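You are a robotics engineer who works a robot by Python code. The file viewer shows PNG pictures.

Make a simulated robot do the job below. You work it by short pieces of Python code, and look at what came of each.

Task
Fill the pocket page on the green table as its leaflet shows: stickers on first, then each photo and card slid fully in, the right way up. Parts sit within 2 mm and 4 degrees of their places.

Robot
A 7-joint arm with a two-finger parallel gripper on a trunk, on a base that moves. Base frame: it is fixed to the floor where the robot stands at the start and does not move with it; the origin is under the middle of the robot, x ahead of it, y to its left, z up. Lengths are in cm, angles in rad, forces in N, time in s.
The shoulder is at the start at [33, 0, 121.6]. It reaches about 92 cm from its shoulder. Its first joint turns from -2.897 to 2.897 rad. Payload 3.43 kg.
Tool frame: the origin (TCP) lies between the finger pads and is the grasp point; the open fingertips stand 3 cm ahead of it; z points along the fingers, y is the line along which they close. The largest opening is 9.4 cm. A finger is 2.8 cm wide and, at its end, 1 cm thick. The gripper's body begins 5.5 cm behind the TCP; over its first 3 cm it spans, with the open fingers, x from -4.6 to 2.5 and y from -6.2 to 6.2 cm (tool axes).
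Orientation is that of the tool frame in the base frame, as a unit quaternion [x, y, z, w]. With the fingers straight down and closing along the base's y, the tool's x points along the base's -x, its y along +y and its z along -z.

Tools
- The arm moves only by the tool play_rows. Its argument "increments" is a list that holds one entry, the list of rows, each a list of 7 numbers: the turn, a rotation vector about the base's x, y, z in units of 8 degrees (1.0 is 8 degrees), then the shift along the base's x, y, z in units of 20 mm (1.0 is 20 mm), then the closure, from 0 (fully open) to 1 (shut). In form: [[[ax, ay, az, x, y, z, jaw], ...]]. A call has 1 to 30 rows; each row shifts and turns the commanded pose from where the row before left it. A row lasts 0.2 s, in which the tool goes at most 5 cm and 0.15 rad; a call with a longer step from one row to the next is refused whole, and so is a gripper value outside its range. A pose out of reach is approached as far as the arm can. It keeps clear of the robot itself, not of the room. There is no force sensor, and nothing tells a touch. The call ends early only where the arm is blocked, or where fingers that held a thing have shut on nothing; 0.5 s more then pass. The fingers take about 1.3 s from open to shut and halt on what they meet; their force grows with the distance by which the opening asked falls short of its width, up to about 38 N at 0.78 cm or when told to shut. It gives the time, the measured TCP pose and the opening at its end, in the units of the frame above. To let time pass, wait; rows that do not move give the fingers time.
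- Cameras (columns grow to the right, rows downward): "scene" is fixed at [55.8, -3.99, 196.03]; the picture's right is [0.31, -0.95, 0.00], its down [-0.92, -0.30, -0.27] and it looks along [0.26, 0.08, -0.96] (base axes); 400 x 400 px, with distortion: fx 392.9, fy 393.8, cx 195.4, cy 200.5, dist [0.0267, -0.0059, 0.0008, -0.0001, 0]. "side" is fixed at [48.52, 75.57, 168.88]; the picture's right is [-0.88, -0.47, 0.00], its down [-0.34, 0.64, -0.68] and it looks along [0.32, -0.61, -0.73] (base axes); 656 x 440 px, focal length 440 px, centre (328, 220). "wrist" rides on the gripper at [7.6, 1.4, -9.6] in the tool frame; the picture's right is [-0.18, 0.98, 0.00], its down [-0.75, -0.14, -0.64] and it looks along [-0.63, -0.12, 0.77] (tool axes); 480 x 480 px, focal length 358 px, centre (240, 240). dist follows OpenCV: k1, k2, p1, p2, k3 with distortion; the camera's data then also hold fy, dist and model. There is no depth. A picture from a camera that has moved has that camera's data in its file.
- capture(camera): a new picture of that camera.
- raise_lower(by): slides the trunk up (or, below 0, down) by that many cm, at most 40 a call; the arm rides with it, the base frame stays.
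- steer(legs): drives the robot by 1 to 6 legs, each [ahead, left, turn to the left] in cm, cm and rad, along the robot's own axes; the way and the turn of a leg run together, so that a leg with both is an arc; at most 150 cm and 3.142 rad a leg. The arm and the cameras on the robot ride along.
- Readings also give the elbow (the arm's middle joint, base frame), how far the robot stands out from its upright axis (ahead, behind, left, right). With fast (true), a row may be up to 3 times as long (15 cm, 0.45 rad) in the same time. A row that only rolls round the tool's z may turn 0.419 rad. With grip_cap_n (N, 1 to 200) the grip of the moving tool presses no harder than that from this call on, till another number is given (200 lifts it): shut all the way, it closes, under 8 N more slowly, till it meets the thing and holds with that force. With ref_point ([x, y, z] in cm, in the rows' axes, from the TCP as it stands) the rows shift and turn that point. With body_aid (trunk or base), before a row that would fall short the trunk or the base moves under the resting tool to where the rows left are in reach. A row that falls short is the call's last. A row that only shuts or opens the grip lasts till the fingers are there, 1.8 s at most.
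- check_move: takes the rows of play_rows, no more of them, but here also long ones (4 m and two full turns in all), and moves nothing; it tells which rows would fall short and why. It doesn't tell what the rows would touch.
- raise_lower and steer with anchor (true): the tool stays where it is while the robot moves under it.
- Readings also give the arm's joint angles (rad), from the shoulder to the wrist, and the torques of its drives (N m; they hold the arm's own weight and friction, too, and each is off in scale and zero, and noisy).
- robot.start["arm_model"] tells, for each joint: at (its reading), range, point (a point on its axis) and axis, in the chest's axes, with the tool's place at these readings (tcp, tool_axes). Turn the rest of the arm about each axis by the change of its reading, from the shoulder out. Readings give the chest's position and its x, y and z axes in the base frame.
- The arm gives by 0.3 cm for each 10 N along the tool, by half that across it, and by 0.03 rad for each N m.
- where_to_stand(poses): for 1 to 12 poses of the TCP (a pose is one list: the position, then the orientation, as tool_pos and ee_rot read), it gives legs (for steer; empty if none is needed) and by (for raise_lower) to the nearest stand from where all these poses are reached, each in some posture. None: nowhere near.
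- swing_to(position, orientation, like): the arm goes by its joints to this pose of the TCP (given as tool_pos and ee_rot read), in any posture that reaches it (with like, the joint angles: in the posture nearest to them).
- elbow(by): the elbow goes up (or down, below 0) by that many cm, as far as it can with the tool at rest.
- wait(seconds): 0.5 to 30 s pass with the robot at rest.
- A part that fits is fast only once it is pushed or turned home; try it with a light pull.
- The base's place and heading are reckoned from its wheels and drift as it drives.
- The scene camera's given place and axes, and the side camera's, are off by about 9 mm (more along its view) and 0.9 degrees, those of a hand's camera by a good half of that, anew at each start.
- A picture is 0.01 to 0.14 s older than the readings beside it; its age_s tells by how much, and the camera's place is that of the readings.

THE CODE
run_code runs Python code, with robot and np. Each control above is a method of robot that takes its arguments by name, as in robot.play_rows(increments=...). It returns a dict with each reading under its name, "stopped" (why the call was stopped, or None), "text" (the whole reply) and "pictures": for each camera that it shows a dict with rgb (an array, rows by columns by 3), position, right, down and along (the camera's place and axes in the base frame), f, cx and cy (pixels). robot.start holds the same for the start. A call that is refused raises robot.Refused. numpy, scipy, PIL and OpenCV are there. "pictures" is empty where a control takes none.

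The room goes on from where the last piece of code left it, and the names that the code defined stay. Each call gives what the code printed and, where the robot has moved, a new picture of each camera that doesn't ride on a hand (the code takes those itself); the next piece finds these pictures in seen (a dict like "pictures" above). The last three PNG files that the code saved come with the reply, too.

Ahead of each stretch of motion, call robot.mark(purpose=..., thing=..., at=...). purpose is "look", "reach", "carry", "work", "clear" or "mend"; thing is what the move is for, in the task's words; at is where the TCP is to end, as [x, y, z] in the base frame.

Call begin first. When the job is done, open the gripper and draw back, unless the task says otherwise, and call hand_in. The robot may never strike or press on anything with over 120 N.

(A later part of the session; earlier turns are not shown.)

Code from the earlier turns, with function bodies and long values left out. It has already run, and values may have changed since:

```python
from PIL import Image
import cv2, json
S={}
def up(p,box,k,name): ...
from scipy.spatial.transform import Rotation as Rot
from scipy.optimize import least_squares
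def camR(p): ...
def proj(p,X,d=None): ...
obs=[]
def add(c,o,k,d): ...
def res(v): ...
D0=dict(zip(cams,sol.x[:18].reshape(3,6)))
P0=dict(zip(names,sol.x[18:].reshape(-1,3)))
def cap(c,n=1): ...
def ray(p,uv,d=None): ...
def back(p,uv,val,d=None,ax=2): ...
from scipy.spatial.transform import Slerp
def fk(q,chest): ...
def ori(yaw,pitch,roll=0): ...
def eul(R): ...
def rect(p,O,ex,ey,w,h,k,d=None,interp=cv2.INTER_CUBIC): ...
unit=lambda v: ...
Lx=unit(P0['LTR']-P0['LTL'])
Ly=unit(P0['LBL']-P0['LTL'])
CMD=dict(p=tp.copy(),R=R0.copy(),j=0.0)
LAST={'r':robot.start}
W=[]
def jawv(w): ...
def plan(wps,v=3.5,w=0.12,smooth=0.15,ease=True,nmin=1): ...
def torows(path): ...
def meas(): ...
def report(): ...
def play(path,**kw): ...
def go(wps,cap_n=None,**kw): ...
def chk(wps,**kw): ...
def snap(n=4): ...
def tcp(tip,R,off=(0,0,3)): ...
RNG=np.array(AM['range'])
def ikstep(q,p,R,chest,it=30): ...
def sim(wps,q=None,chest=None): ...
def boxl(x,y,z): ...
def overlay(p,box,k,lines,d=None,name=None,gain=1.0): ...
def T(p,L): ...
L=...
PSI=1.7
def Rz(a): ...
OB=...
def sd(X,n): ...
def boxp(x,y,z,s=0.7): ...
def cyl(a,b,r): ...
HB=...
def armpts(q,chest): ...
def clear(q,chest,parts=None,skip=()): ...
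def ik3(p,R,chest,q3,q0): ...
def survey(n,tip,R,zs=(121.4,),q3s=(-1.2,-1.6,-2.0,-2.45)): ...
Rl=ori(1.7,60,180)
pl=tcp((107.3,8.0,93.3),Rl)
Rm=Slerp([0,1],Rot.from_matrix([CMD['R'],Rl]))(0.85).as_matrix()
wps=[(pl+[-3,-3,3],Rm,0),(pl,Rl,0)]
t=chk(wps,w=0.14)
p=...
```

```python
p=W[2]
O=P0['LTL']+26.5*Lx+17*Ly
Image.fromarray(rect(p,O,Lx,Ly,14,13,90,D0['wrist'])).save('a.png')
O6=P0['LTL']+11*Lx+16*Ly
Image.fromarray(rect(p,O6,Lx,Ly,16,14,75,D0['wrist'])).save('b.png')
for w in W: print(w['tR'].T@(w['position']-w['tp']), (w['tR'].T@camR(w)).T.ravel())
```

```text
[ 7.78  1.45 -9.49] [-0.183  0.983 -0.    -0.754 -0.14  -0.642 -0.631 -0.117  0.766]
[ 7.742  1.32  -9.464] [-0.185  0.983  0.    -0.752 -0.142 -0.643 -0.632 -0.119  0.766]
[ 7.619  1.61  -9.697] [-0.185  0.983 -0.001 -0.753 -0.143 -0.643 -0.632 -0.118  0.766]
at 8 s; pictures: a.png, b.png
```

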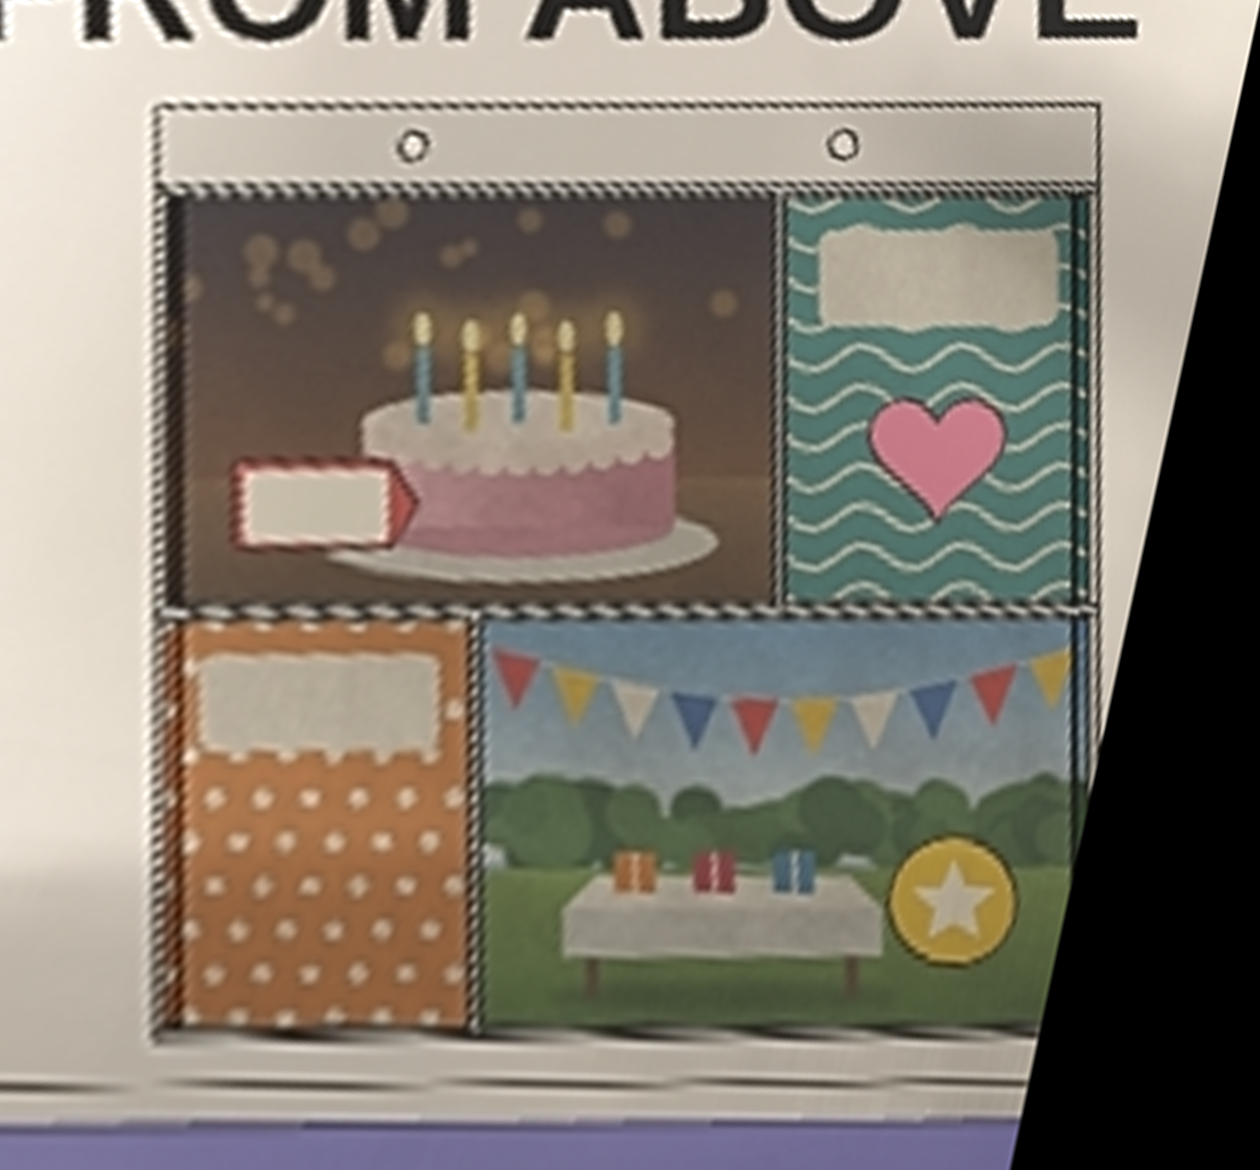

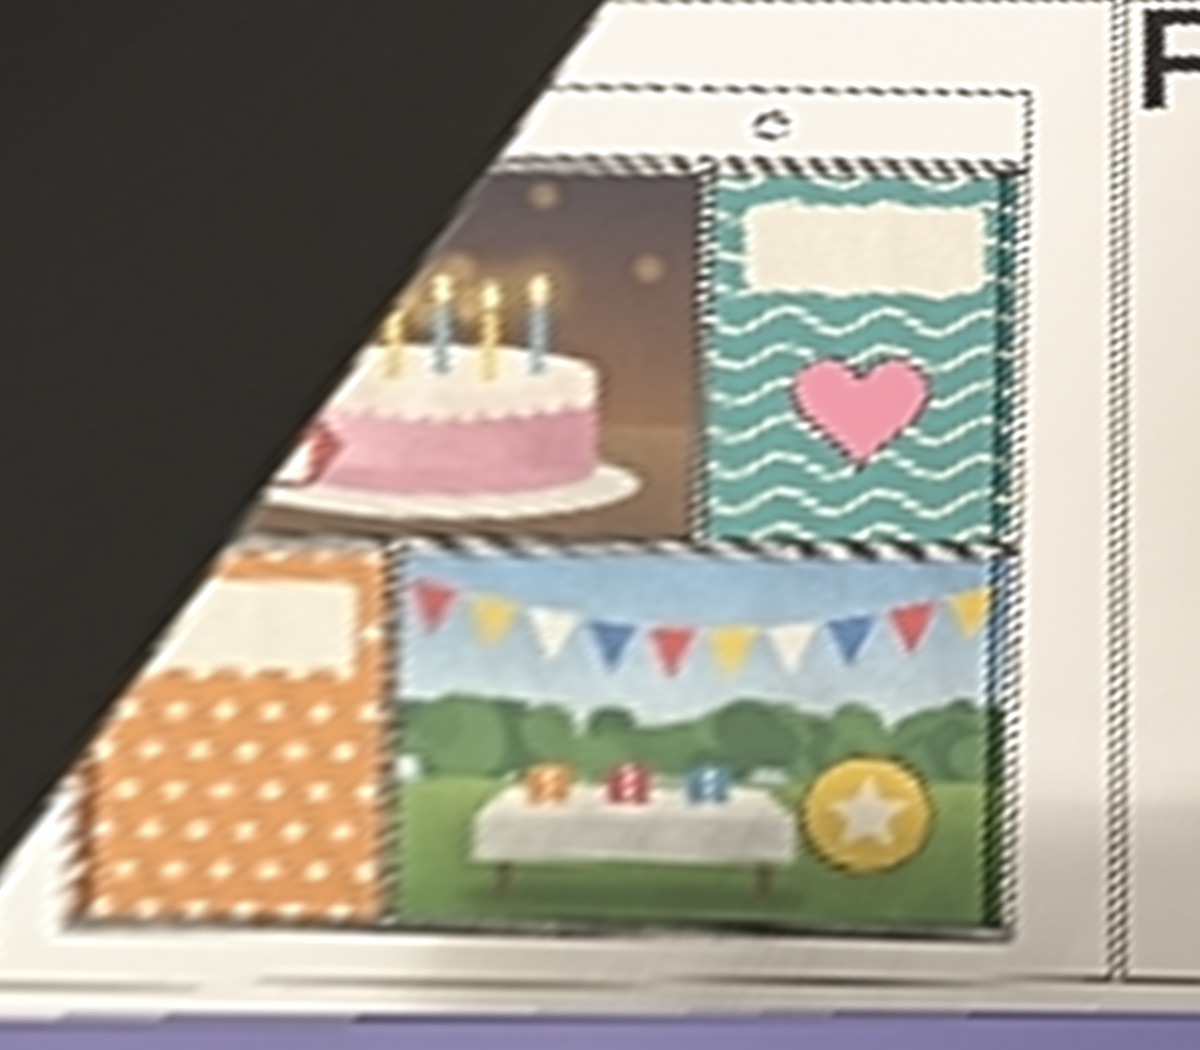

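```python
def cmpposes(w):
    x,Q,_,_=fk(w['q'],np.array([33.06,0,121.6]))
    c=w['cmd'][0]
    print('read',w['tp']-c,'cam',w['position']-w['tR']@[7.6,1.4,-9.6]-c,'fk',x-c,'| rot read',Rot.from_matrix(w['tR']@w['cmd'][1].T).as_rotvec(degrees=True),'fk',Rot.from_matrix(Q@w['cmd'][1].T).as_rotvec(degrees=True))
for w in W: cmpposes(w)
print([robot.capture(camera='wrist')['pictures']['wrist']['position'] for _ in range(3)])
im=np.rot90(W[2]['rgb'],-1).copy()
up(im,(150,320,480,480),4,'a.png')
up(im,(120,0,320,140),6,'b.png')
```

```text
read [0. 0. 0.] cam [-0.18  0.05 -0.11] fk [-0.003  0.072 -0.11 ] | rot read [0. 0. 0.] fk [0.078 0.022 0.06 ]
read [ 0.12 -0.09 -0.02] cam [ 0.018 -0.01  -0.188] fk [ 0.094 -0.188  0.122] | rot read [0.08  0.099 0.092] fk [-0.06   0.095 -0.061]
read [ 0.109  0.054 -0.168] cam [-0.12   0.028 -0.188] fk [ 0.109  0.015 -0.074] | rot read [0.085 0.081 0.169] fk [0.2   0.133 0.03 ]
[array([ 99.93,   0.18, 103.32]), array([ 99.93,   0.18, 103.32]), array([ 99.93,   0.18, 103.32])]
at 8 s; pictures: a.png, b.png
```

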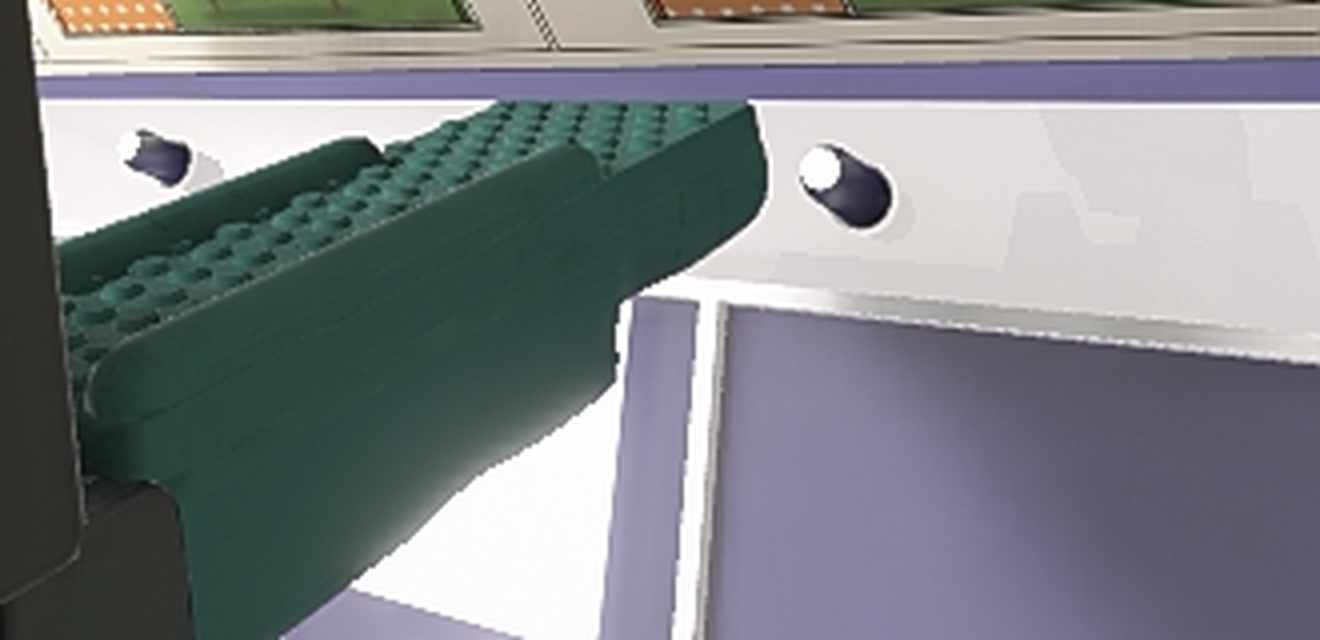

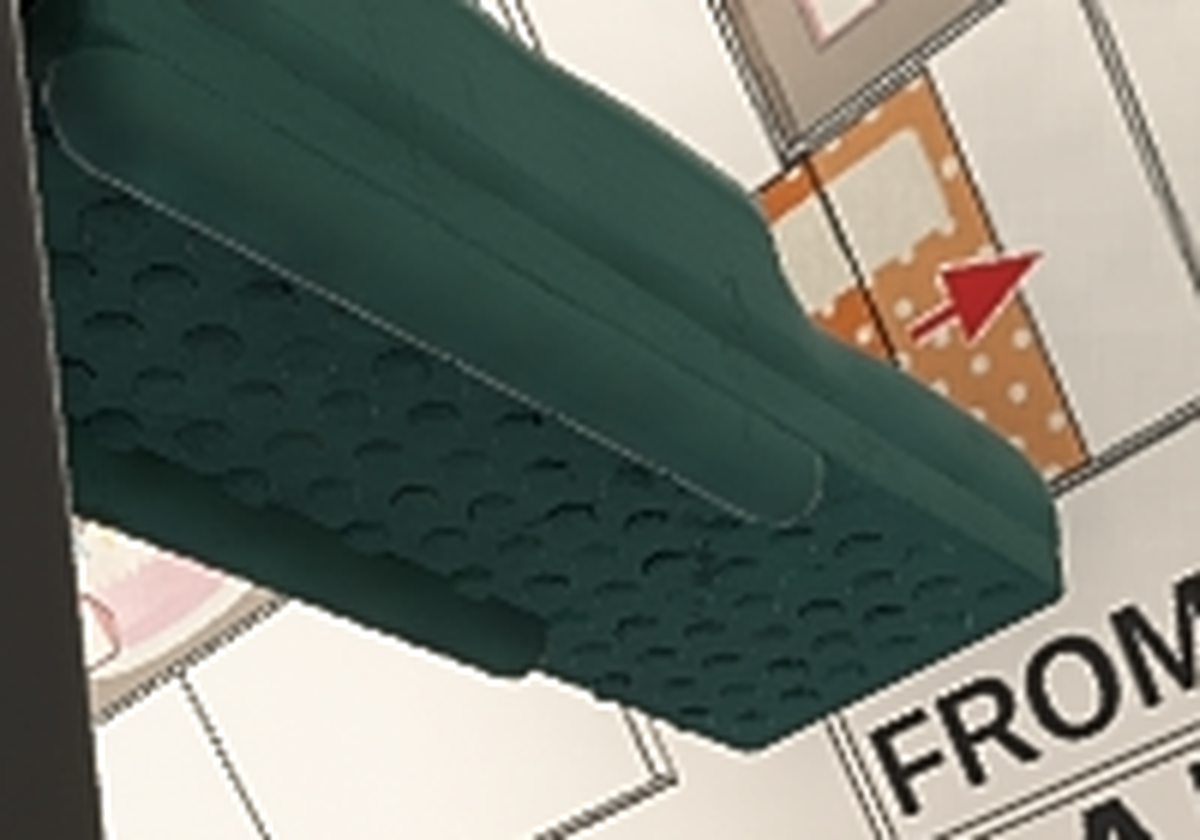

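```python
from scipy.ndimage import map_coordinates, gaussian_filter
RC=np.mean([w['tR'].T@camR(w) for w in W],0); U,_,Vt=np.linalg.svd(RC); RC=U@Vt; TC=np.array([7.64,1.42,-9.6])
def poseest(w):
    x,Q,_,_=fk(w['q'],np.array([33.02,0,121.6]))
    Rm=Rot.from_matrix([w['tR'],camR(w)@RC.T,Q]).mean().as_matrix()
    pm=np.mean([w['tp'],w['position']-Rm@TC,x],0)
    return pm,Rm
PAR={}; PRI={}
def par(n,v,s): PAR[n]=np.array(v,float); PRI[n]=(np.array(v,float),np.array(s,float)*np.ones(len(v)))
par('scene',np.zeros(6),[.6,.6,1,.01,.01,.01]); PAR['scene']=D0['scene'].copy()
par('side',np.zeros(6),[.6,.6,1,.01,.01,.01]); PAR['side']=D0['side'].copy()
par('he',np.zeros(6),[.35,.35,.5,.006,.006,.006])
SZ=dict(b=(15.2,10.2),g=(15.2,10.2),c=(15.2,10.2),t=(7.6,10.2),o=(7.6,10.2),p=(7.6,10.2))
for a in SZ: par('card_'+a,np.r_[np.mean([P0[a+k] for k in ['TL','TR','BL','BR']],0)[:2],1.7],[5,5,5])
par('cz',[83.2],5); par('csz',[15.2,7.6,10.15],.1)
def mkcam(tp_,tR_,P=None,rgb=None):
    P=P or PAR; he=P['he']
    R=tR_@RC@Rot.from_rotvec(he[3:]).as_matrix(); t=tp_+tR_@(TC+RC@he[:3])
    return dict(position=t,right=R[:,0],down=R[:,1],along=R[:,2],f=357.8,cx=240.,cy=240.,rgb=rgb,tp=tp_,tR=tR_)
def getcam(key,P=None):
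    P=P or PAR; c,i=key; w=W[i]
    if c=='w':
        if 'est' not in w: w['est']=poseest(w)
        pm,Rm=w['est']; d=P.get('w%d'%i,np.zeros(6))
        return mkcam(pm+d[:3],Rot.from_rotvec(d[3:]).as_matrix()@Rm,P,w['rgb'])
    p=dict(w[c]); R=camR(p); d=P[c]; p['position']=p['position']+R@d[:3]; R=R@Rot.from_rotvec(d[3:]).as_matrix()
    p.update(right=R[:,0],down=R[:,1],along=R[:,2]); return p
def cardpt(a,uv,P=None,dz=0):
    P=P or PAR; x,y,t=P['card_'+a]; uv=np.atleast_2d(uv)
    return np.c_[uv[:,1],-uv[:,0],np.zeros(len(uv))]@Rz(t).T+[x,y,P['cz'][0]+dz]
def cardc(a,P=None):
    P=P or PAR; w=P['csz'][0 if a[0] in 'bgc' else 1]/2; h=P['csz'][2]/2
    return cardpt(a,[(-w,h),(w,h),(w,-h),(-w,-h)],P)
CI=dict(TL=0,TR=1,BR=2,BL=3)
PT=[]; ED=[]
def ptf(n):
    if n[0] in SZ and n[1:] in CI: return lambda P:cardc(n[0],P)[CI[n[1:]]]
    if 'pt_'+n not in PAR: par('pt_'+n,P0.get(n,[100,0,85]),50)
    return lambda P:P['pt_'+n]
def addpt(key,n,uv,s=0.7): PT.append((key,ptf(n),np.array(uv,float),s,n))
for c,n,u,v in obs:
    if n not in('j4','jL','jR'): addpt(('w' if c=='wrist' else c,0),n,(u,v))
for n,(u,v) in dict(cTL=(448,22),cTR=(319,383),cBR=(64,331),pBL=(402,506),pTL=(549,523),pTR=(499,605),pBR=(358,599),oBL=(49,426),oTL=(291,460),oTR=(252,568),TFR=(678,629)).items(): addpt(('w',1),n,(u/2,v/2))
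for n,(x,y) in dict(h2=(865,879),h1=(452,862)).items(): addpt(('w',2),n,(y/2.4,480-x/2.4),3)
for n,sc,si,wr in [('h6',(563,546),(563,544),O6+(861*Lx+402*Ly)/75),('s6',(567,677),(566,676),O6+(867*Lx+815*Ly)/75),('hA',(921,558),(918,557),O+(937*Lx+449*Ly)/90),('sA',(930,684),(927,683),O+(952.5*Lx+901.5*Ly)/90)]:
    P0[n]=wr; addpt(('w',2),n,proj(W[2],wr,D0['wrist'])[0],1)
    for c,q in (('scene',sc),('side',si)): addpt((c,0),n,proj(S[c],P0['LTL']+(q[0]*Lx+q[1]*Ly)/25,D0[c])[0])
EXTRA=[]
def ba(free=None,verbose=True):
    for k in {e[0] for e in PT+ED}:
        if k[0]=='w' and 'w%d'%k[1] not in PAR: par('w%d'%k[1],np.zeros(6),[.05]*3+[.001]*3)
    ks=[k for k in PAR if free is None or k in free]; ix=np.cumsum([0]+[len(PAR[k]) for k in ks])
    def un(v):
        P=dict(PAR); P.update({k:v[ix[i]:ix[i+1]] for i,k in enumerate(ks)}); return P
    def f(v,det=False):
        P=un(v); C={k:getcam(k,P) for k in {e[0] for e in PT+ED}}; r=[]
        for k,fn,uv,s,n in PT: r.append((proj(C[k],fn(P))[0]-uv)/s)
        for k,fn,uv,s,n in ED:
            a,b=proj(C[k],fn(P)); d=unit(b-a); r.append(((uv-a)@[-d[1],d[0]])/s)
        if det: return r
        for g in EXTRA: r.append(g(P))
        for k in ks: r.append((P[k]-PRI[k][0])/PRI[k][1])
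        return np.concatenate(r)
    s=least_squares(f,np.concatenate([PAR[k] for k in ks]),loss='soft_l1',f_scale=2,x_scale='jac',max_nfev=12)
    PAR.update(un(s.x))
    if verbose:
        print('cost',s.cost,'n',len(s.fun))
        for e,r in zip(PT+ED,f(s.x,True)):
            if np.abs(r).max()>2.5: print('  out',e[0],e[4],r*e[3])
    return s
import time; t0=time.time(); s=ba(); print(time.time()-t0)
for k in PAR: print(k,PAR[k])
print('cam in tool',TC+RC@PAR['he'][:3])
ct=mkcam(np.zeros(3),np.eye(3))
for n,(u,v,y) in dict(L1=(197,367,-4.7),L2=(251,465,-4.7),R1=(692,283,4.7),R2=(692,412,4.7)).items():
    print(n,back(ct,(u/2,v/2),y,None,1)[0],back(ct,(u/2,v/2),3,None,2)[0])
```

```text
cost 24.31458420599993 n 339
  out ('side', 0) cBL [ 2.101 -1.278]
4.109856605529785
scene [ 0.19  -0.335 -1.37   0.003  0.009 -0.003]
side [ 0.237 -0.46   0.187 -0.004 -0.002  0.006]
he [ 0.42  -0.194  0.24   0.005  0.003  0.001]
card_b [100.275  52.179   1.722]
card_g [83.614 37.661  1.946]
card_c [ 85.187 -14.272   1.71 ]
card_t [83.202 53.651  1.935]
card_o [ 85.668 -30.257   1.995]
card_p [102.696 -31.721   2.03 ]
cz [83.453]
csz [15.246  7.605 10.13 ]
pt_h1 [102.918  17.686  88.032]
pt_j1 [91.19  15.731 87.738]
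pt_j2 [80.945 15.26  87.408]
pt_j3 [91.8    7.896 87.471]
pt_lTR [120.83  -21.615  85.947]
pt_lBR [115.096 -21.84   85.819]
pt_star [114.692 -12.335  86.007]
pt_heart [115.026 -18.801  86.084]
pt_label [114.52   -5.742  86.04 ]
pt_TFR [132.272 -40.475  80.051]
pt_TNR [ 78.665 -42.367  79.745]
pt_h2 [103.274   6.937  87.973]
pt_LBL [105.932  41.627  80.572]
pt_LTL [121.045  42.069 106.537]
pt_LTR [122.149   0.099 106.55 ]
pt_h6 [110.744  19.204  87.788]
pt_s6 [107.998  18.992  83.111]
pt_hA [110.941   4.835  87.092]
pt_sA [108.32    4.541  82.893]
w0 [-0.012  0.003 -0.003 -0.     0.     0.   ]
w2 [-0.024 -0.013 -0.018 -0.     0.     0.   ]
w1 [ 0.025 -0.023  0.002 -0.    -0.    -0.001]
cam in tool [ 7.557  1.832 -9.292]
L1 [ 1.624 -4.7    2.536] [ 1.392 -4.956  3.   ]
L2 [-0.932 -4.7    2.707] [-1.14 -4.86  3.  ]
R1 [1.24  4.7   3.264] [1.373 4.64  3.   ]
R2 [-1.673  4.7    3.225] [-1.507  4.648  3.   ]
at 8 s; pictures: none, as the robot has not moved
```

```python
par('fing',[1.4,0,3.0],[.05,.15,.1])
FO=[(1,-1,9.4,(197/2,367/2)),(-1,-1,9.4,(251/2,465/2)),(1,1,9.4,(692/2,283/2)),(-1,1,9.4,(692/2,412/2))]
def fres(P):
    ct=mkcam(np.zeros(3),np.eye(3),P); hw,dy,zt=P['fing']
    return np.concatenate([(proj(ct,np.array([sx*hw,sy*(w/2+dy),zt]))[0]-uv)/1.5 for sx,sy,w,uv in FO])
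EXTRA.append(fres); ba(); print(PAR['fing'],TC+RC@PAR['he'][:3],PAR['cz'],PAR['pt_label'])
CH=np.array([33.02,0,121.6])
def simc(wps,skip=(),**kw):
    q=np.array(LAST['r']['joint angles']); best={}
    path=plan(wps,**kw); mm=9
    for p_,R_,j in path:
        q=ikstep(q,p_,R_,CH); mm=min(mm,(q-RNG[:,0]).min(),(RNG[:,1]-q).min())
        for d,k,n in clear(q,CH,skip=skip)[:6]: best[k,n]=min(best.get((k,n),99),d)
    print('rows',len(path),'qend',q.round(2),'margin',round(mm,2),sorted((d,k) for k,d in best.items())[:5]); return q
R1=ori(1.8,42,180); R2=ori(1.8,22,180)
wa=[(tcp((105.5,0,95),ori(1.8,50,180)),ori(1.8,50,180),jawv(6)),(tcp((107,-5.9,92.5),R1),R1,jawv(4))]
simc(wa); simc(wa+[(tcp((114.2,-5.7,86.6),R2),R2,jawv(2))]); print(chk(wa+[(tcp((114.2,-5.7,86.6),R2),R2,jawv(2))]))
```

```text
cost 26.17964209678765 n 350
  out ('side', 0) cBL [ 2.008 -1.336]
[1.38  0.073 2.991] [ 7.55   2.039 -9.229] [83.541] [114.485  -5.659  86.104]
rows 7 qend [ 0.79  1.48 -1.98  1.54  0.58 -0.7  -0.24] margin 0.56 [(8.1, ('body', 'page')), (9.2, ('box', 'page')), (11.4, ('body', 'leaflet')), (11.4, ('capp', 'page')), (12.4, ('flange', 'page'))]
rows 10 qend [ 0.63  1.03 -1.65  0.94 -0.28 -0.36  0.01] margin 0.56 [(1.7, ('box', 'page')), (1.9, ('fore', 'cake')), (2.0, ('capp', 'page')), (2.2, ('capp', 'cake')), (2.6, ('fore', 'page'))]
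every row is in reach
at 8 s; pictures: scene, side
```

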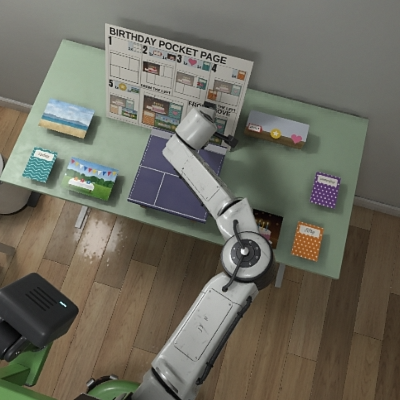

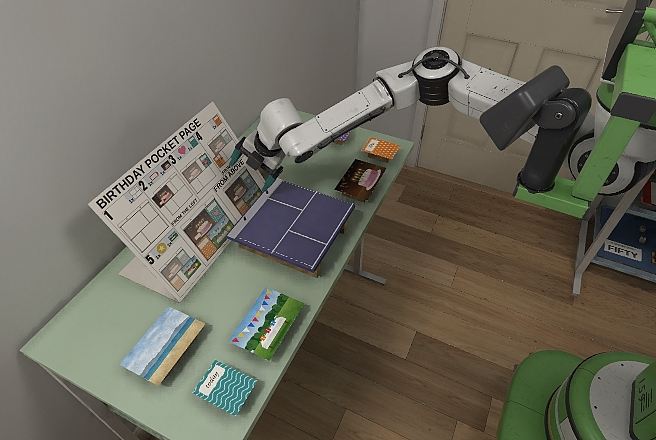

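```python
def show(p,box=(0,0,480,480),k=2.4,name='a.png'): up(np.rot90(p['rgb'],-1).copy(),box,k,name)
def mark(purpose,thing,at): robot.mark(purpose=purpose,thing=thing,at=[round(float(x),2) for x in at])
mark('reach','label sticker',tcp((114.2,-5.7,86.6),R2))
go(wa,v=3,w=0.1); p=snap(); show(p); cmpposes(p)
```

```text
t 10.2 stop None pos [104.83  -6.09  94.34] err [ 0.058 -0.12  -0.167] eul [   1.987   42.163 -179.787] rerr [0.153 0.168 0.044] w 3.98
   q [0.791, 1.477, -1.97, 1.536, 0.59, -0.705, -0.251] tau [-0.09, 20.7, 9.48, -0.91, -1.13, 0.26, 0.07] elbow [61.49, -23.61, 116.71] chest [33.07, -0.02, 121.61]
snap 3
read [ 0.058 -0.12  -0.167] cam [-0.135 -0.26  -0.133] fk [ 0.099 -0.152 -0.05 ] | rot read [0.153 0.168 0.044] fk [ 0.149  0.138 -0.08 ]
at 10 s; pictures: scene, side, a.png
```

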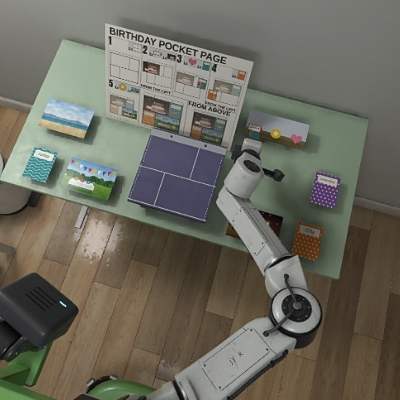

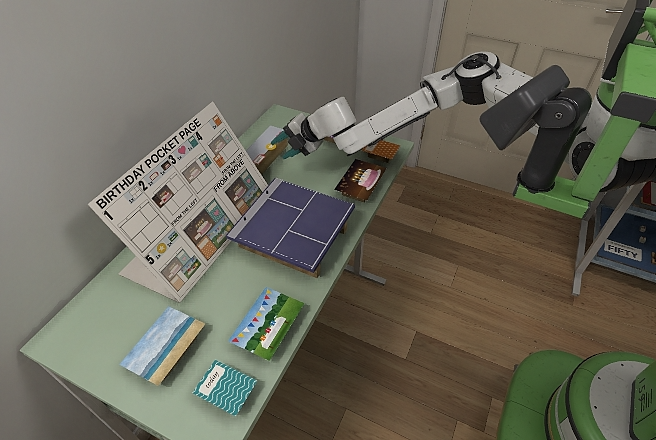

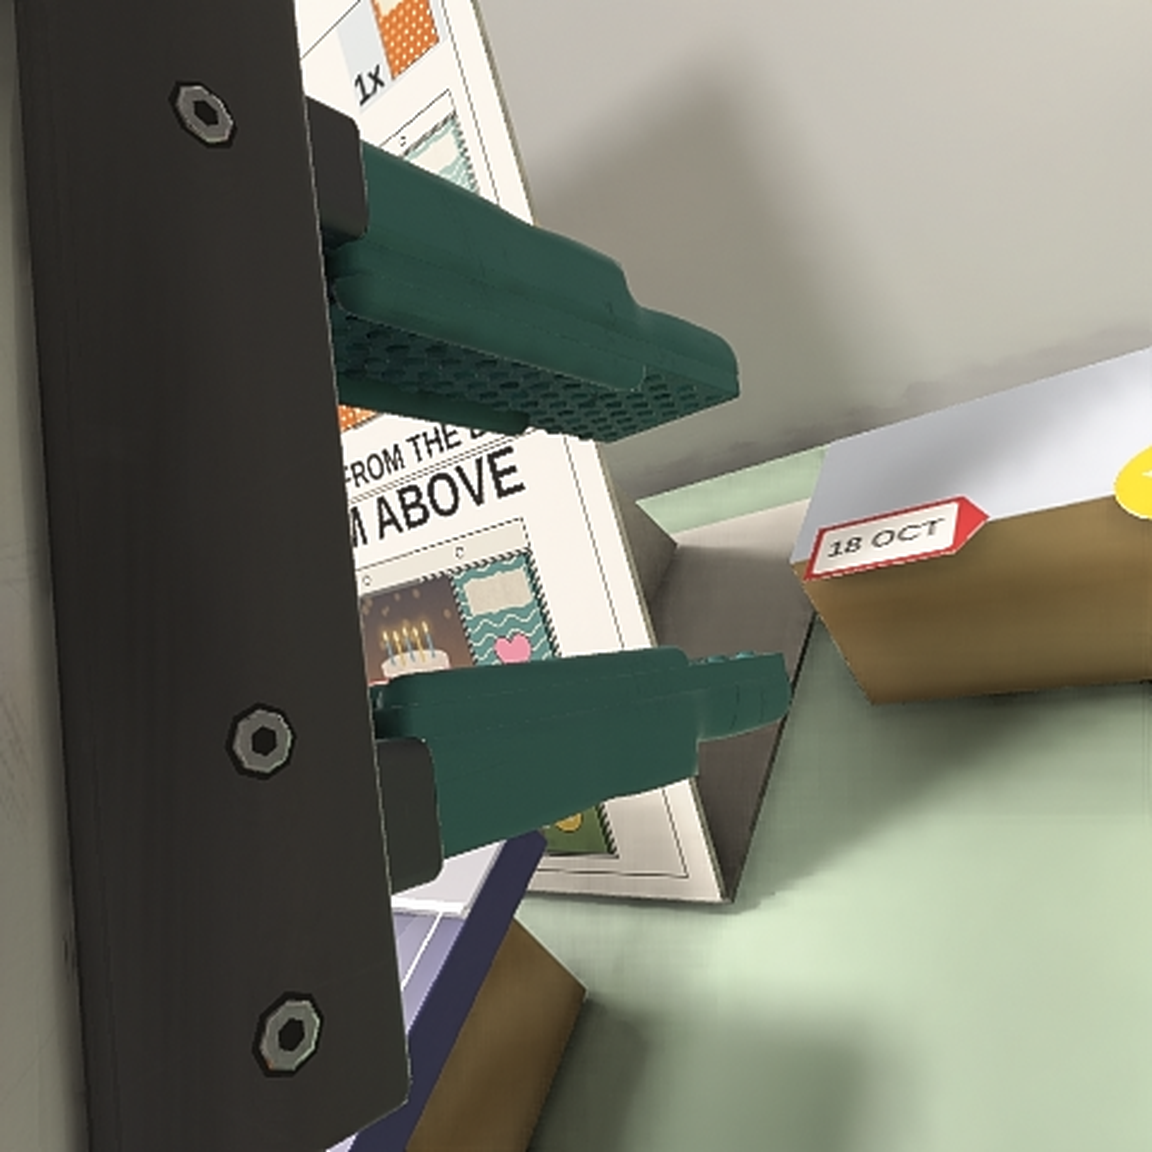

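```python
show(W[3],(320,180,430,260),11,'a.png'); show(W[3],(130,335,260,480),8,'b.png'); show(W[3],(220,100,350,330),5,'c.png')
```

```text
at 10 s; pictures: a.png, b.png, c.png
```

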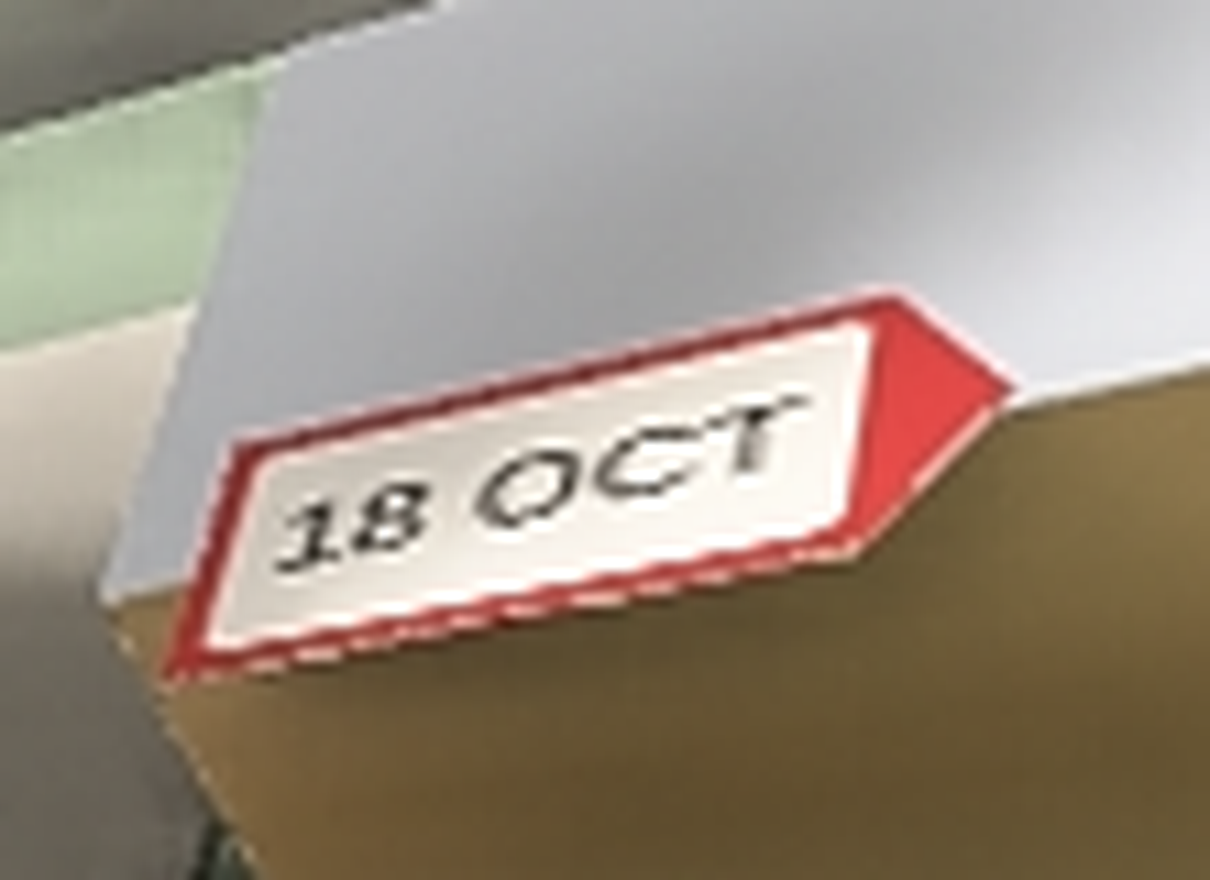

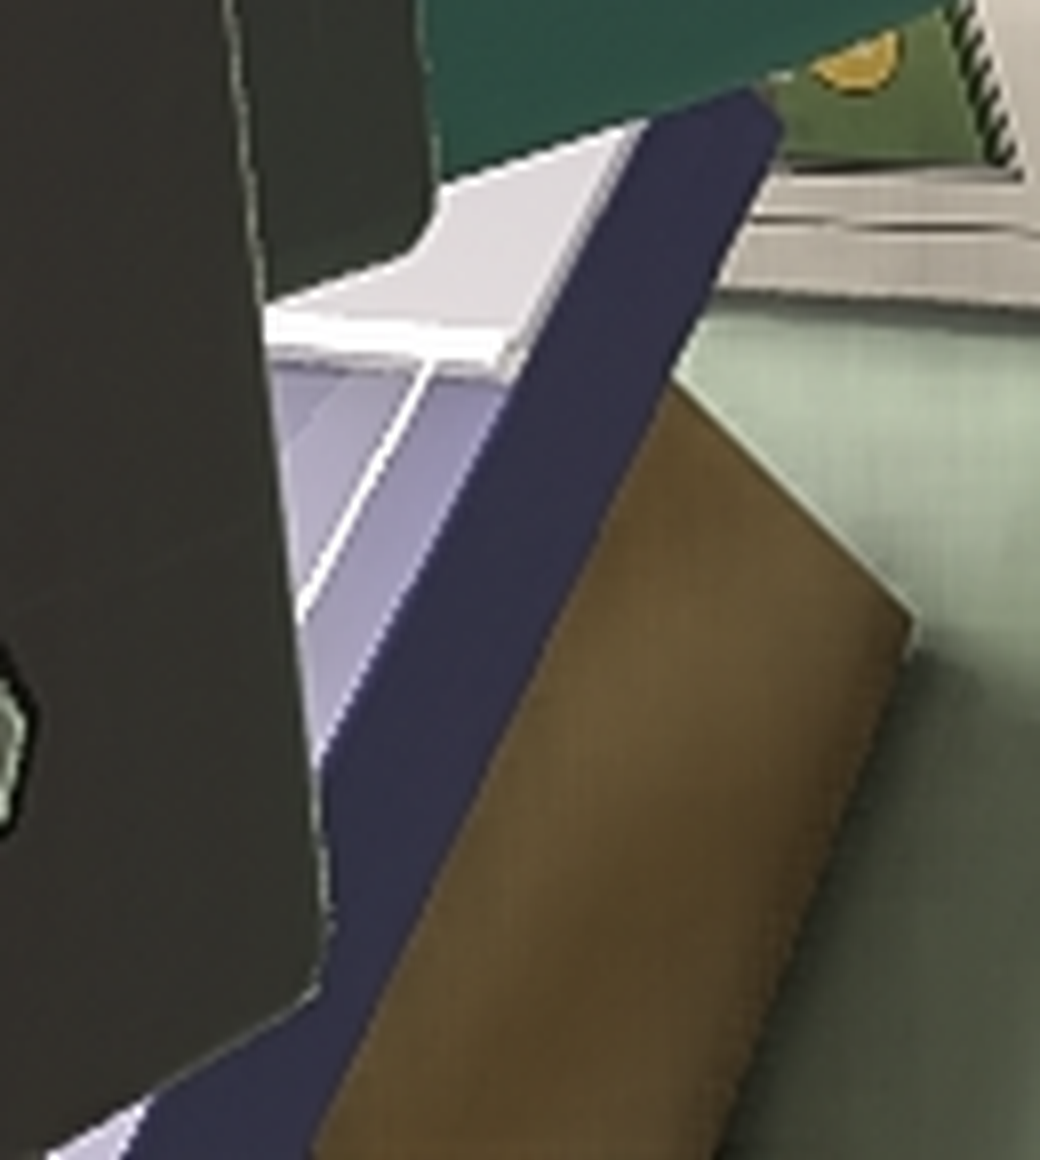

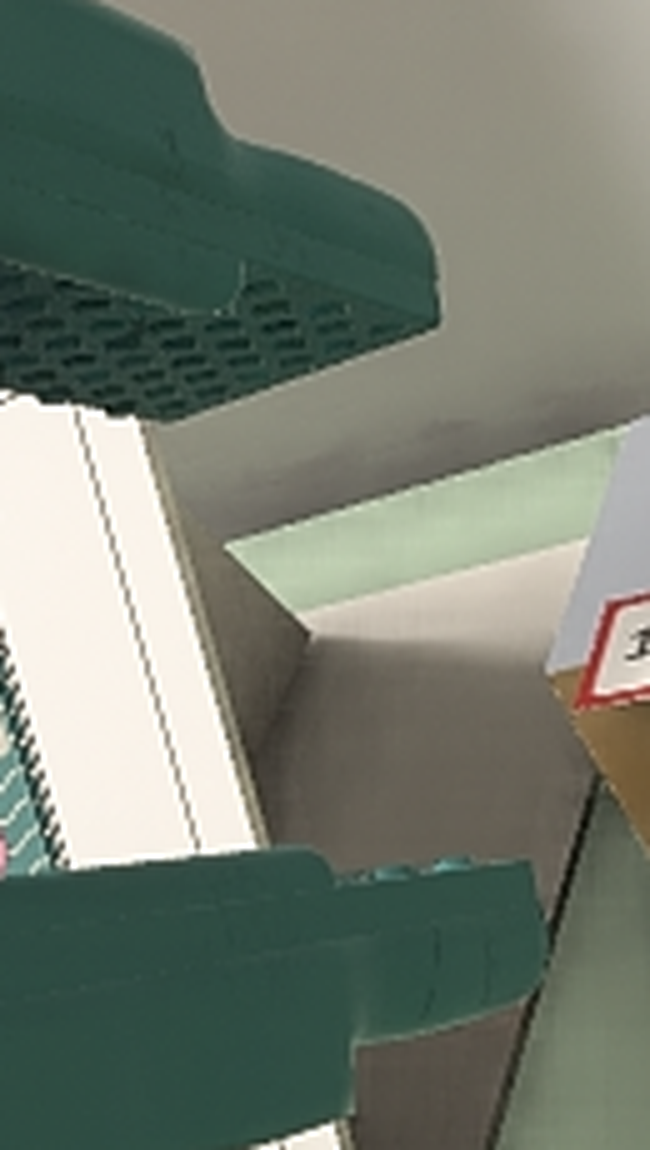

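```python
def unrot(xy,o=(0,0),k=2.4): return (o[1]+xy[1]/k,480-(o[0]+xy[0]/k))
for n,xy in dict(aTL=(231,441),aTR=(892,291),aTip=(1020,388),aBR=(853,550),aBL=(162,680),lBL=(101,598),lTL=(281,58)).items(): addpt(('w',3),n,unrot(xy,(320,180),11),0.5)
for n,(u,v) in dict(aTL=(526,664),aTR=(364,875),aTip=(295,894),aBR=(286,843),aBL=(452,623),lBL=(514,600),lbot=(268,480),LBR=(132,147)).items(): addpt(('w',1),n,(380+u/6,v/6),0.6)
for n,xy in dict(lbot=(872,704),LBR=(723,901)).items(): addpt(('w',3),n,unrot(xy),0.8)
addpt(('w',3),'ATR',unrot((523,518)),0.6); addpt(('w',2),'ATR',unrot((1049,312)),0.6)
addpt(('w',3),'Ah2',unrot((459,552)),0.6); addpt(('w',2),'Ah2',unrot((900,385)),0.6)
addpt(('w',3),'Ah1',unrot((367,580)),0.6); addpt(('w',2),'Ah1',unrot((699,451)),0.6)
addpt(('scene',0),'lTL',(180+358/5,80+151/5)); addpt(('scene',0),'lBL',(180+333/5,80+232/5))
FO+=[(1,-1,4.0,unrot((441,324),(220,100),5)),(-1,-1,4.0,unrot((168,423),(220,100),5)),(1,1,4.0,unrot((531,859),(220,100),5))]
for k in ['aTL','aTR','aTip','aBR','aBL','lBL','lTL','lbot','LBR','ATR','Ah1','Ah2']: PAR['pt_'+k]=np.array([113,-3,86.])
ba(verbose=False); ba()
for k in PAR: print(k,PAR[k])
print(TC+RC@PAR['he'][:3],fres(PAR)*1.5)
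ct=mkcam(np.zeros(3),np.eye(3))
for xy in [(531,859),(545,940),(540,985),(520,1003),(440,1028),(357,1045),(352,1115),(330,870),(305,848),(100,868),(450,857)]: print(xy,back(ct,unrot(xy,(220,100),5),1.38,None,0)[0])
```

```text
cost 1257.9025890208827 n 448
  out ('side', 0) cBL [ 2.007 -1.372]
  out ('w', 3) aTL [-0.14   1.283]
  out ('w', 3) lTL [-0.832 -3.021]
  out ('w', 1) aTip [ 0.96  -1.526]
  out ('w', 1) lbot [-0.098  5.612]
  out ('w', 1) LBR [-0.375 13.796]
  out ('w', 3) lbot [ 0.401 17.278]
  out ('w', 3) LBR [-0.335 10.724]
  out ('w', 3) ATR [  1.967 -11.775]
  out ('w', 2) ATR [-1.174 31.377]
  out ('w', 3) Ah2 [ 18.986 -85.349]
  out ('w', 2) Ah2 [   2.458 -146.191]
  out ('w', 3) Ah1 [ 2.063 -1.474]
  out ('w', 2) Ah1 [-0.908 26.183]
  out ('scene', 0) lTL [2.552 6.826]
scene [ 0.237 -0.182 -1.334  0.004  0.009 -0.005]
side [ 0.345 -0.416  0.297 -0.004 -0.003  0.003]
he [ 0.628 -0.25   0.255  0.002 -0.    -0.003]
card_b [100.067  52.156   1.887]
card_g [83.483 37.617  2.103]
card_c [ 85.237 -14.271   1.823]
card_t [83.028 53.582  2.091]
card_o [ 85.737 -30.234   2.045]
card_p [102.738 -31.682   2.121]
cz [83.551]
csz [15.217  7.601 10.116]
pt_h1 [102.834  17.695  88.032]
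pt_j1 [91.121 15.727 87.79 ]
pt_j2 [80.889 15.227 87.463]
pt_j3 [91.75   7.899 87.528]
pt_lTR [120.824 -21.513  86.021]
pt_lBR [115.096 -21.752  85.896]
pt_star [114.669 -12.257  86.074]
pt_heart [115.019 -18.716  86.157]
pt_label [114.481  -5.67   86.102]
pt_TFR [132.267 -40.42   80.128]
pt_TNR [ 78.742 -42.323  79.909]
pt_h2 [103.19   6.95  87.99]
pt_LBL [105.759  41.63   80.643]
pt_LTL [120.862  42.139 106.547]
pt_LTR [122.11    0.192 106.556]
pt_h6 [110.641  19.255  87.778]
pt_s6 [107.904  19.022  83.118]
pt_hA [110.855   4.889  87.067]
pt_sA [108.215   4.582  82.943]
w0 [-0.004  0.002  0.006 -0.    -0.     0.   ]
w2 [-0.023 -0.006  0.031  0.    -0.    -0.   ]
w1 [ 0.01  -0.019 -0.031 -0.     0.    -0.001]
fing [1.374 0.075 2.999]
pt_aTL [114.995  -3.742  86.524]
pt_aTR [115.599  -7.435  86.143]
pt_aTip [114.925  -8.09   85.791]
pt_aBR [113.506  -7.468  86.036]
pt_aBL [113.41   -3.596  86.044]
pt_lBL [113.903  -3.124  86.367]
pt_lTL [117.086  -4.405  87.738]
pt_lbot [111.419  -3.637  83.348]
pt_LBR [105.507  -1.698  83.394]
pt_ATR [115.629   5.067  88.555]
pt_Ah2 [113.225   0.672  86.453]
pt_Ah1 [114.537  14.227  88.668]
w3 [-0.03   0.001 -0.018 -0.001  0.     0.   ]
[ 7.552  2.043 -9.244] [ 0.36  -0.557  0.155  3.551 -0.263 -0.198 -0.521 -2.602 -0.247  0.062 -0.042  0.901 -0.112 -0.008]
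(531, 859) [1.38  2.079 2.985]
(545, 940) [1.38  2.681 2.99 ]
(540, 985) [1.38  2.989 2.794]
(520, 1003) [1.38  3.075 2.448]
(440, 1028) [1.38  3.092 1.294]
(357, 1045) [1.38  3.055 0.27 ]
(352, 1115) [1.38  3.453 0.096]
(330, 870) [1.38  1.966 0.272]
(305, 848) [1.38  1.812 0.031]
(100, 868) [ 1.38   1.797 -1.936]
(450, 857) [1.38  1.985 1.794]
at 10 s; pictures: none, as the robot has not moved
```

```python
def tri(n):
    A=np.zeros((3,3)); b=np.zeros(3)
    for k,fn,uv,s,m in PT:
        if m==n:
            t,v=ray(getcam(k),uv); v=unit(v[0]); M=np.eye(3)-np.outer(v,v); M*=(25 if k[0]=='w' else 1); A+=M; b+=M@t
    return np.linalg.solve(A+1e-9*np.eye(3),b)
def triall():
    for k in PAR:
        if k.startswith('pt_'): PAR[k]=tri(k[3:])
triall(); ba(verbose=False); ba()
for k in PAR: print(k,PAR[k])
print(TC+RC@PAR['he'][:3],fres(PAR)*1.5)
```

```text
cost 29.186682960965143 n 448
  out ('side', 0) cBL [ 2.131 -1.354]
scene [ 0.283 -0.203 -1.483  0.004  0.008 -0.006]
side [ 0.37  -0.479  0.16  -0.004 -0.003  0.003]
he [ 0.634 -0.216  0.165  0.001 -0.    -0.005]
card_b [99.988 52.19   1.919]
card_g [83.414 37.637  2.137]
card_c [ 85.175 -14.273   1.944]
card_t [82.948 53.606  2.123]
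card_o [ 85.703 -30.235   2.142]
card_p [102.703 -31.654   2.217]
cz [83.663]
csz [15.215  7.603 10.115]
pt_h1 [102.809  17.698  88.091]
pt_j1 [91.069 15.742 87.902]
pt_j2 [80.836 15.235 87.577]
pt_j3 [91.703  7.912 87.64 ]
pt_lTR [120.794 -21.482  86.133]
pt_lBR [115.065 -21.725  86.01 ]
pt_star [114.634 -12.23   86.185]
pt_heart [114.987 -18.69   86.27 ]
pt_label [114.443  -5.643  86.211]
pt_TFR [132.262 -40.375  80.207]
pt_TNR [ 78.717 -42.328  80.052]
pt_h2 [103.183   6.934  88.043]
pt_LBL [105.685  41.665  80.758]
pt_LTL [120.811  42.183 106.649]
pt_LTR [122.088   0.221 106.657]
pt_h6 [110.626  19.252  87.843]
pt_s6 [107.895  19.016  83.167]
pt_hA [110.865   4.866  87.142]
pt_sA [108.235   4.555  82.996]
w0 [-0.001  0.003  0.011  0.    -0.     0.   ]
w2 [ 0.018 -0.008  0.025 -0.    -0.     0.   ]
w1 [ 0.009 -0.001 -0.022  0.     0.    -0.   ]
fing [1.374 0.09  2.958]
pt_aTL [115.392  -3.569  86.248]
pt_aTR [115.61  -7.41  86.17]
pt_aTip [114.512  -8.179  86.144]
pt_aBR [113.252  -7.535  86.269]
pt_aBL [113.226  -3.665  86.217]
pt_lBL [114.25   -2.942  86.113]
pt_lTL [119.883  -2.824  86.24 ]
pt_lbot [114.32   -2.904  80.217]
pt_LBR [107.035  -0.385  80.701]
pt_ATR [112.767   3.096  90.562]
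pt_Ah2 [112.364   5.884  90.282]
pt_Ah1 [112.226  10.666  90.256]
w3 [-0.026  0.012 -0.019 -0.     0.     0.   ]
[ 7.582  2.055 -9.335] [ 0.658 -0.916  0.234  3.044 -0.149  0.026 -0.523 -2.613 -0.218 -0.104 -0.183  0.556  0.28   0.004]
at 10 s; pictures: none, as the robot has not moved
```

```python
for k in OB: 
    c,h=OB[k]; OB[k]=((c[0],c[1]+.1,c[2]+.45),h)
R2=ori(2.1,22,180)
wps=[(tcp((111,-5.7,87.2),R2),R2,jawv(1.6)),(tcp((112.6,-5.7,86.35),R2),R2,jawv(1.6))]
simc(wps+[(tcp((114.1,-5.7,86.2),R2),R2,0.8)])
go(wps,v=2,w=0.07); p=snap(); show(p); cmpposes(p)
up(p['side'],(240,100,440,220),6,'b.png')
```

```text
rows 6 qend [ 0.63  1.02 -1.64  0.93 -0.29 -0.34  0.01] margin 0.6 [(1.0, ('fore', 'cake')), (1.1, ('capp', 'cake')), (1.8, ('box', 'page')), (2.0, ('capp', 'page')), (2.5, ('fore', 'page'))]
t 13.1 stop None pos [109.86  -5.77  87.42] err [ 0.04   0.032 -0.054] eul [   2.405   22.141 -179.646] rerr [0.322 0.154 0.172] w 1.7
   q [0.684, 1.012, -1.658, 1.04, -0.271, -0.396, -0.035] tau [-0.58, 21.25, 6.97, 3.08, -0.61, -0.05, 0.0] elbow [59.55, -16.94, 101.77] chest [33.07, -0.02, 121.61]
snap 4
read [ 0.04   0.032 -0.054] cam [-0.2    0.022 -0.192] fk [0.05  0.106 0.005] | rot read [0.322 0.154 0.172] fk [0.238 0.036 0.11 ]
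at 13 s; pictures: scene, side, a.png, b.png
```

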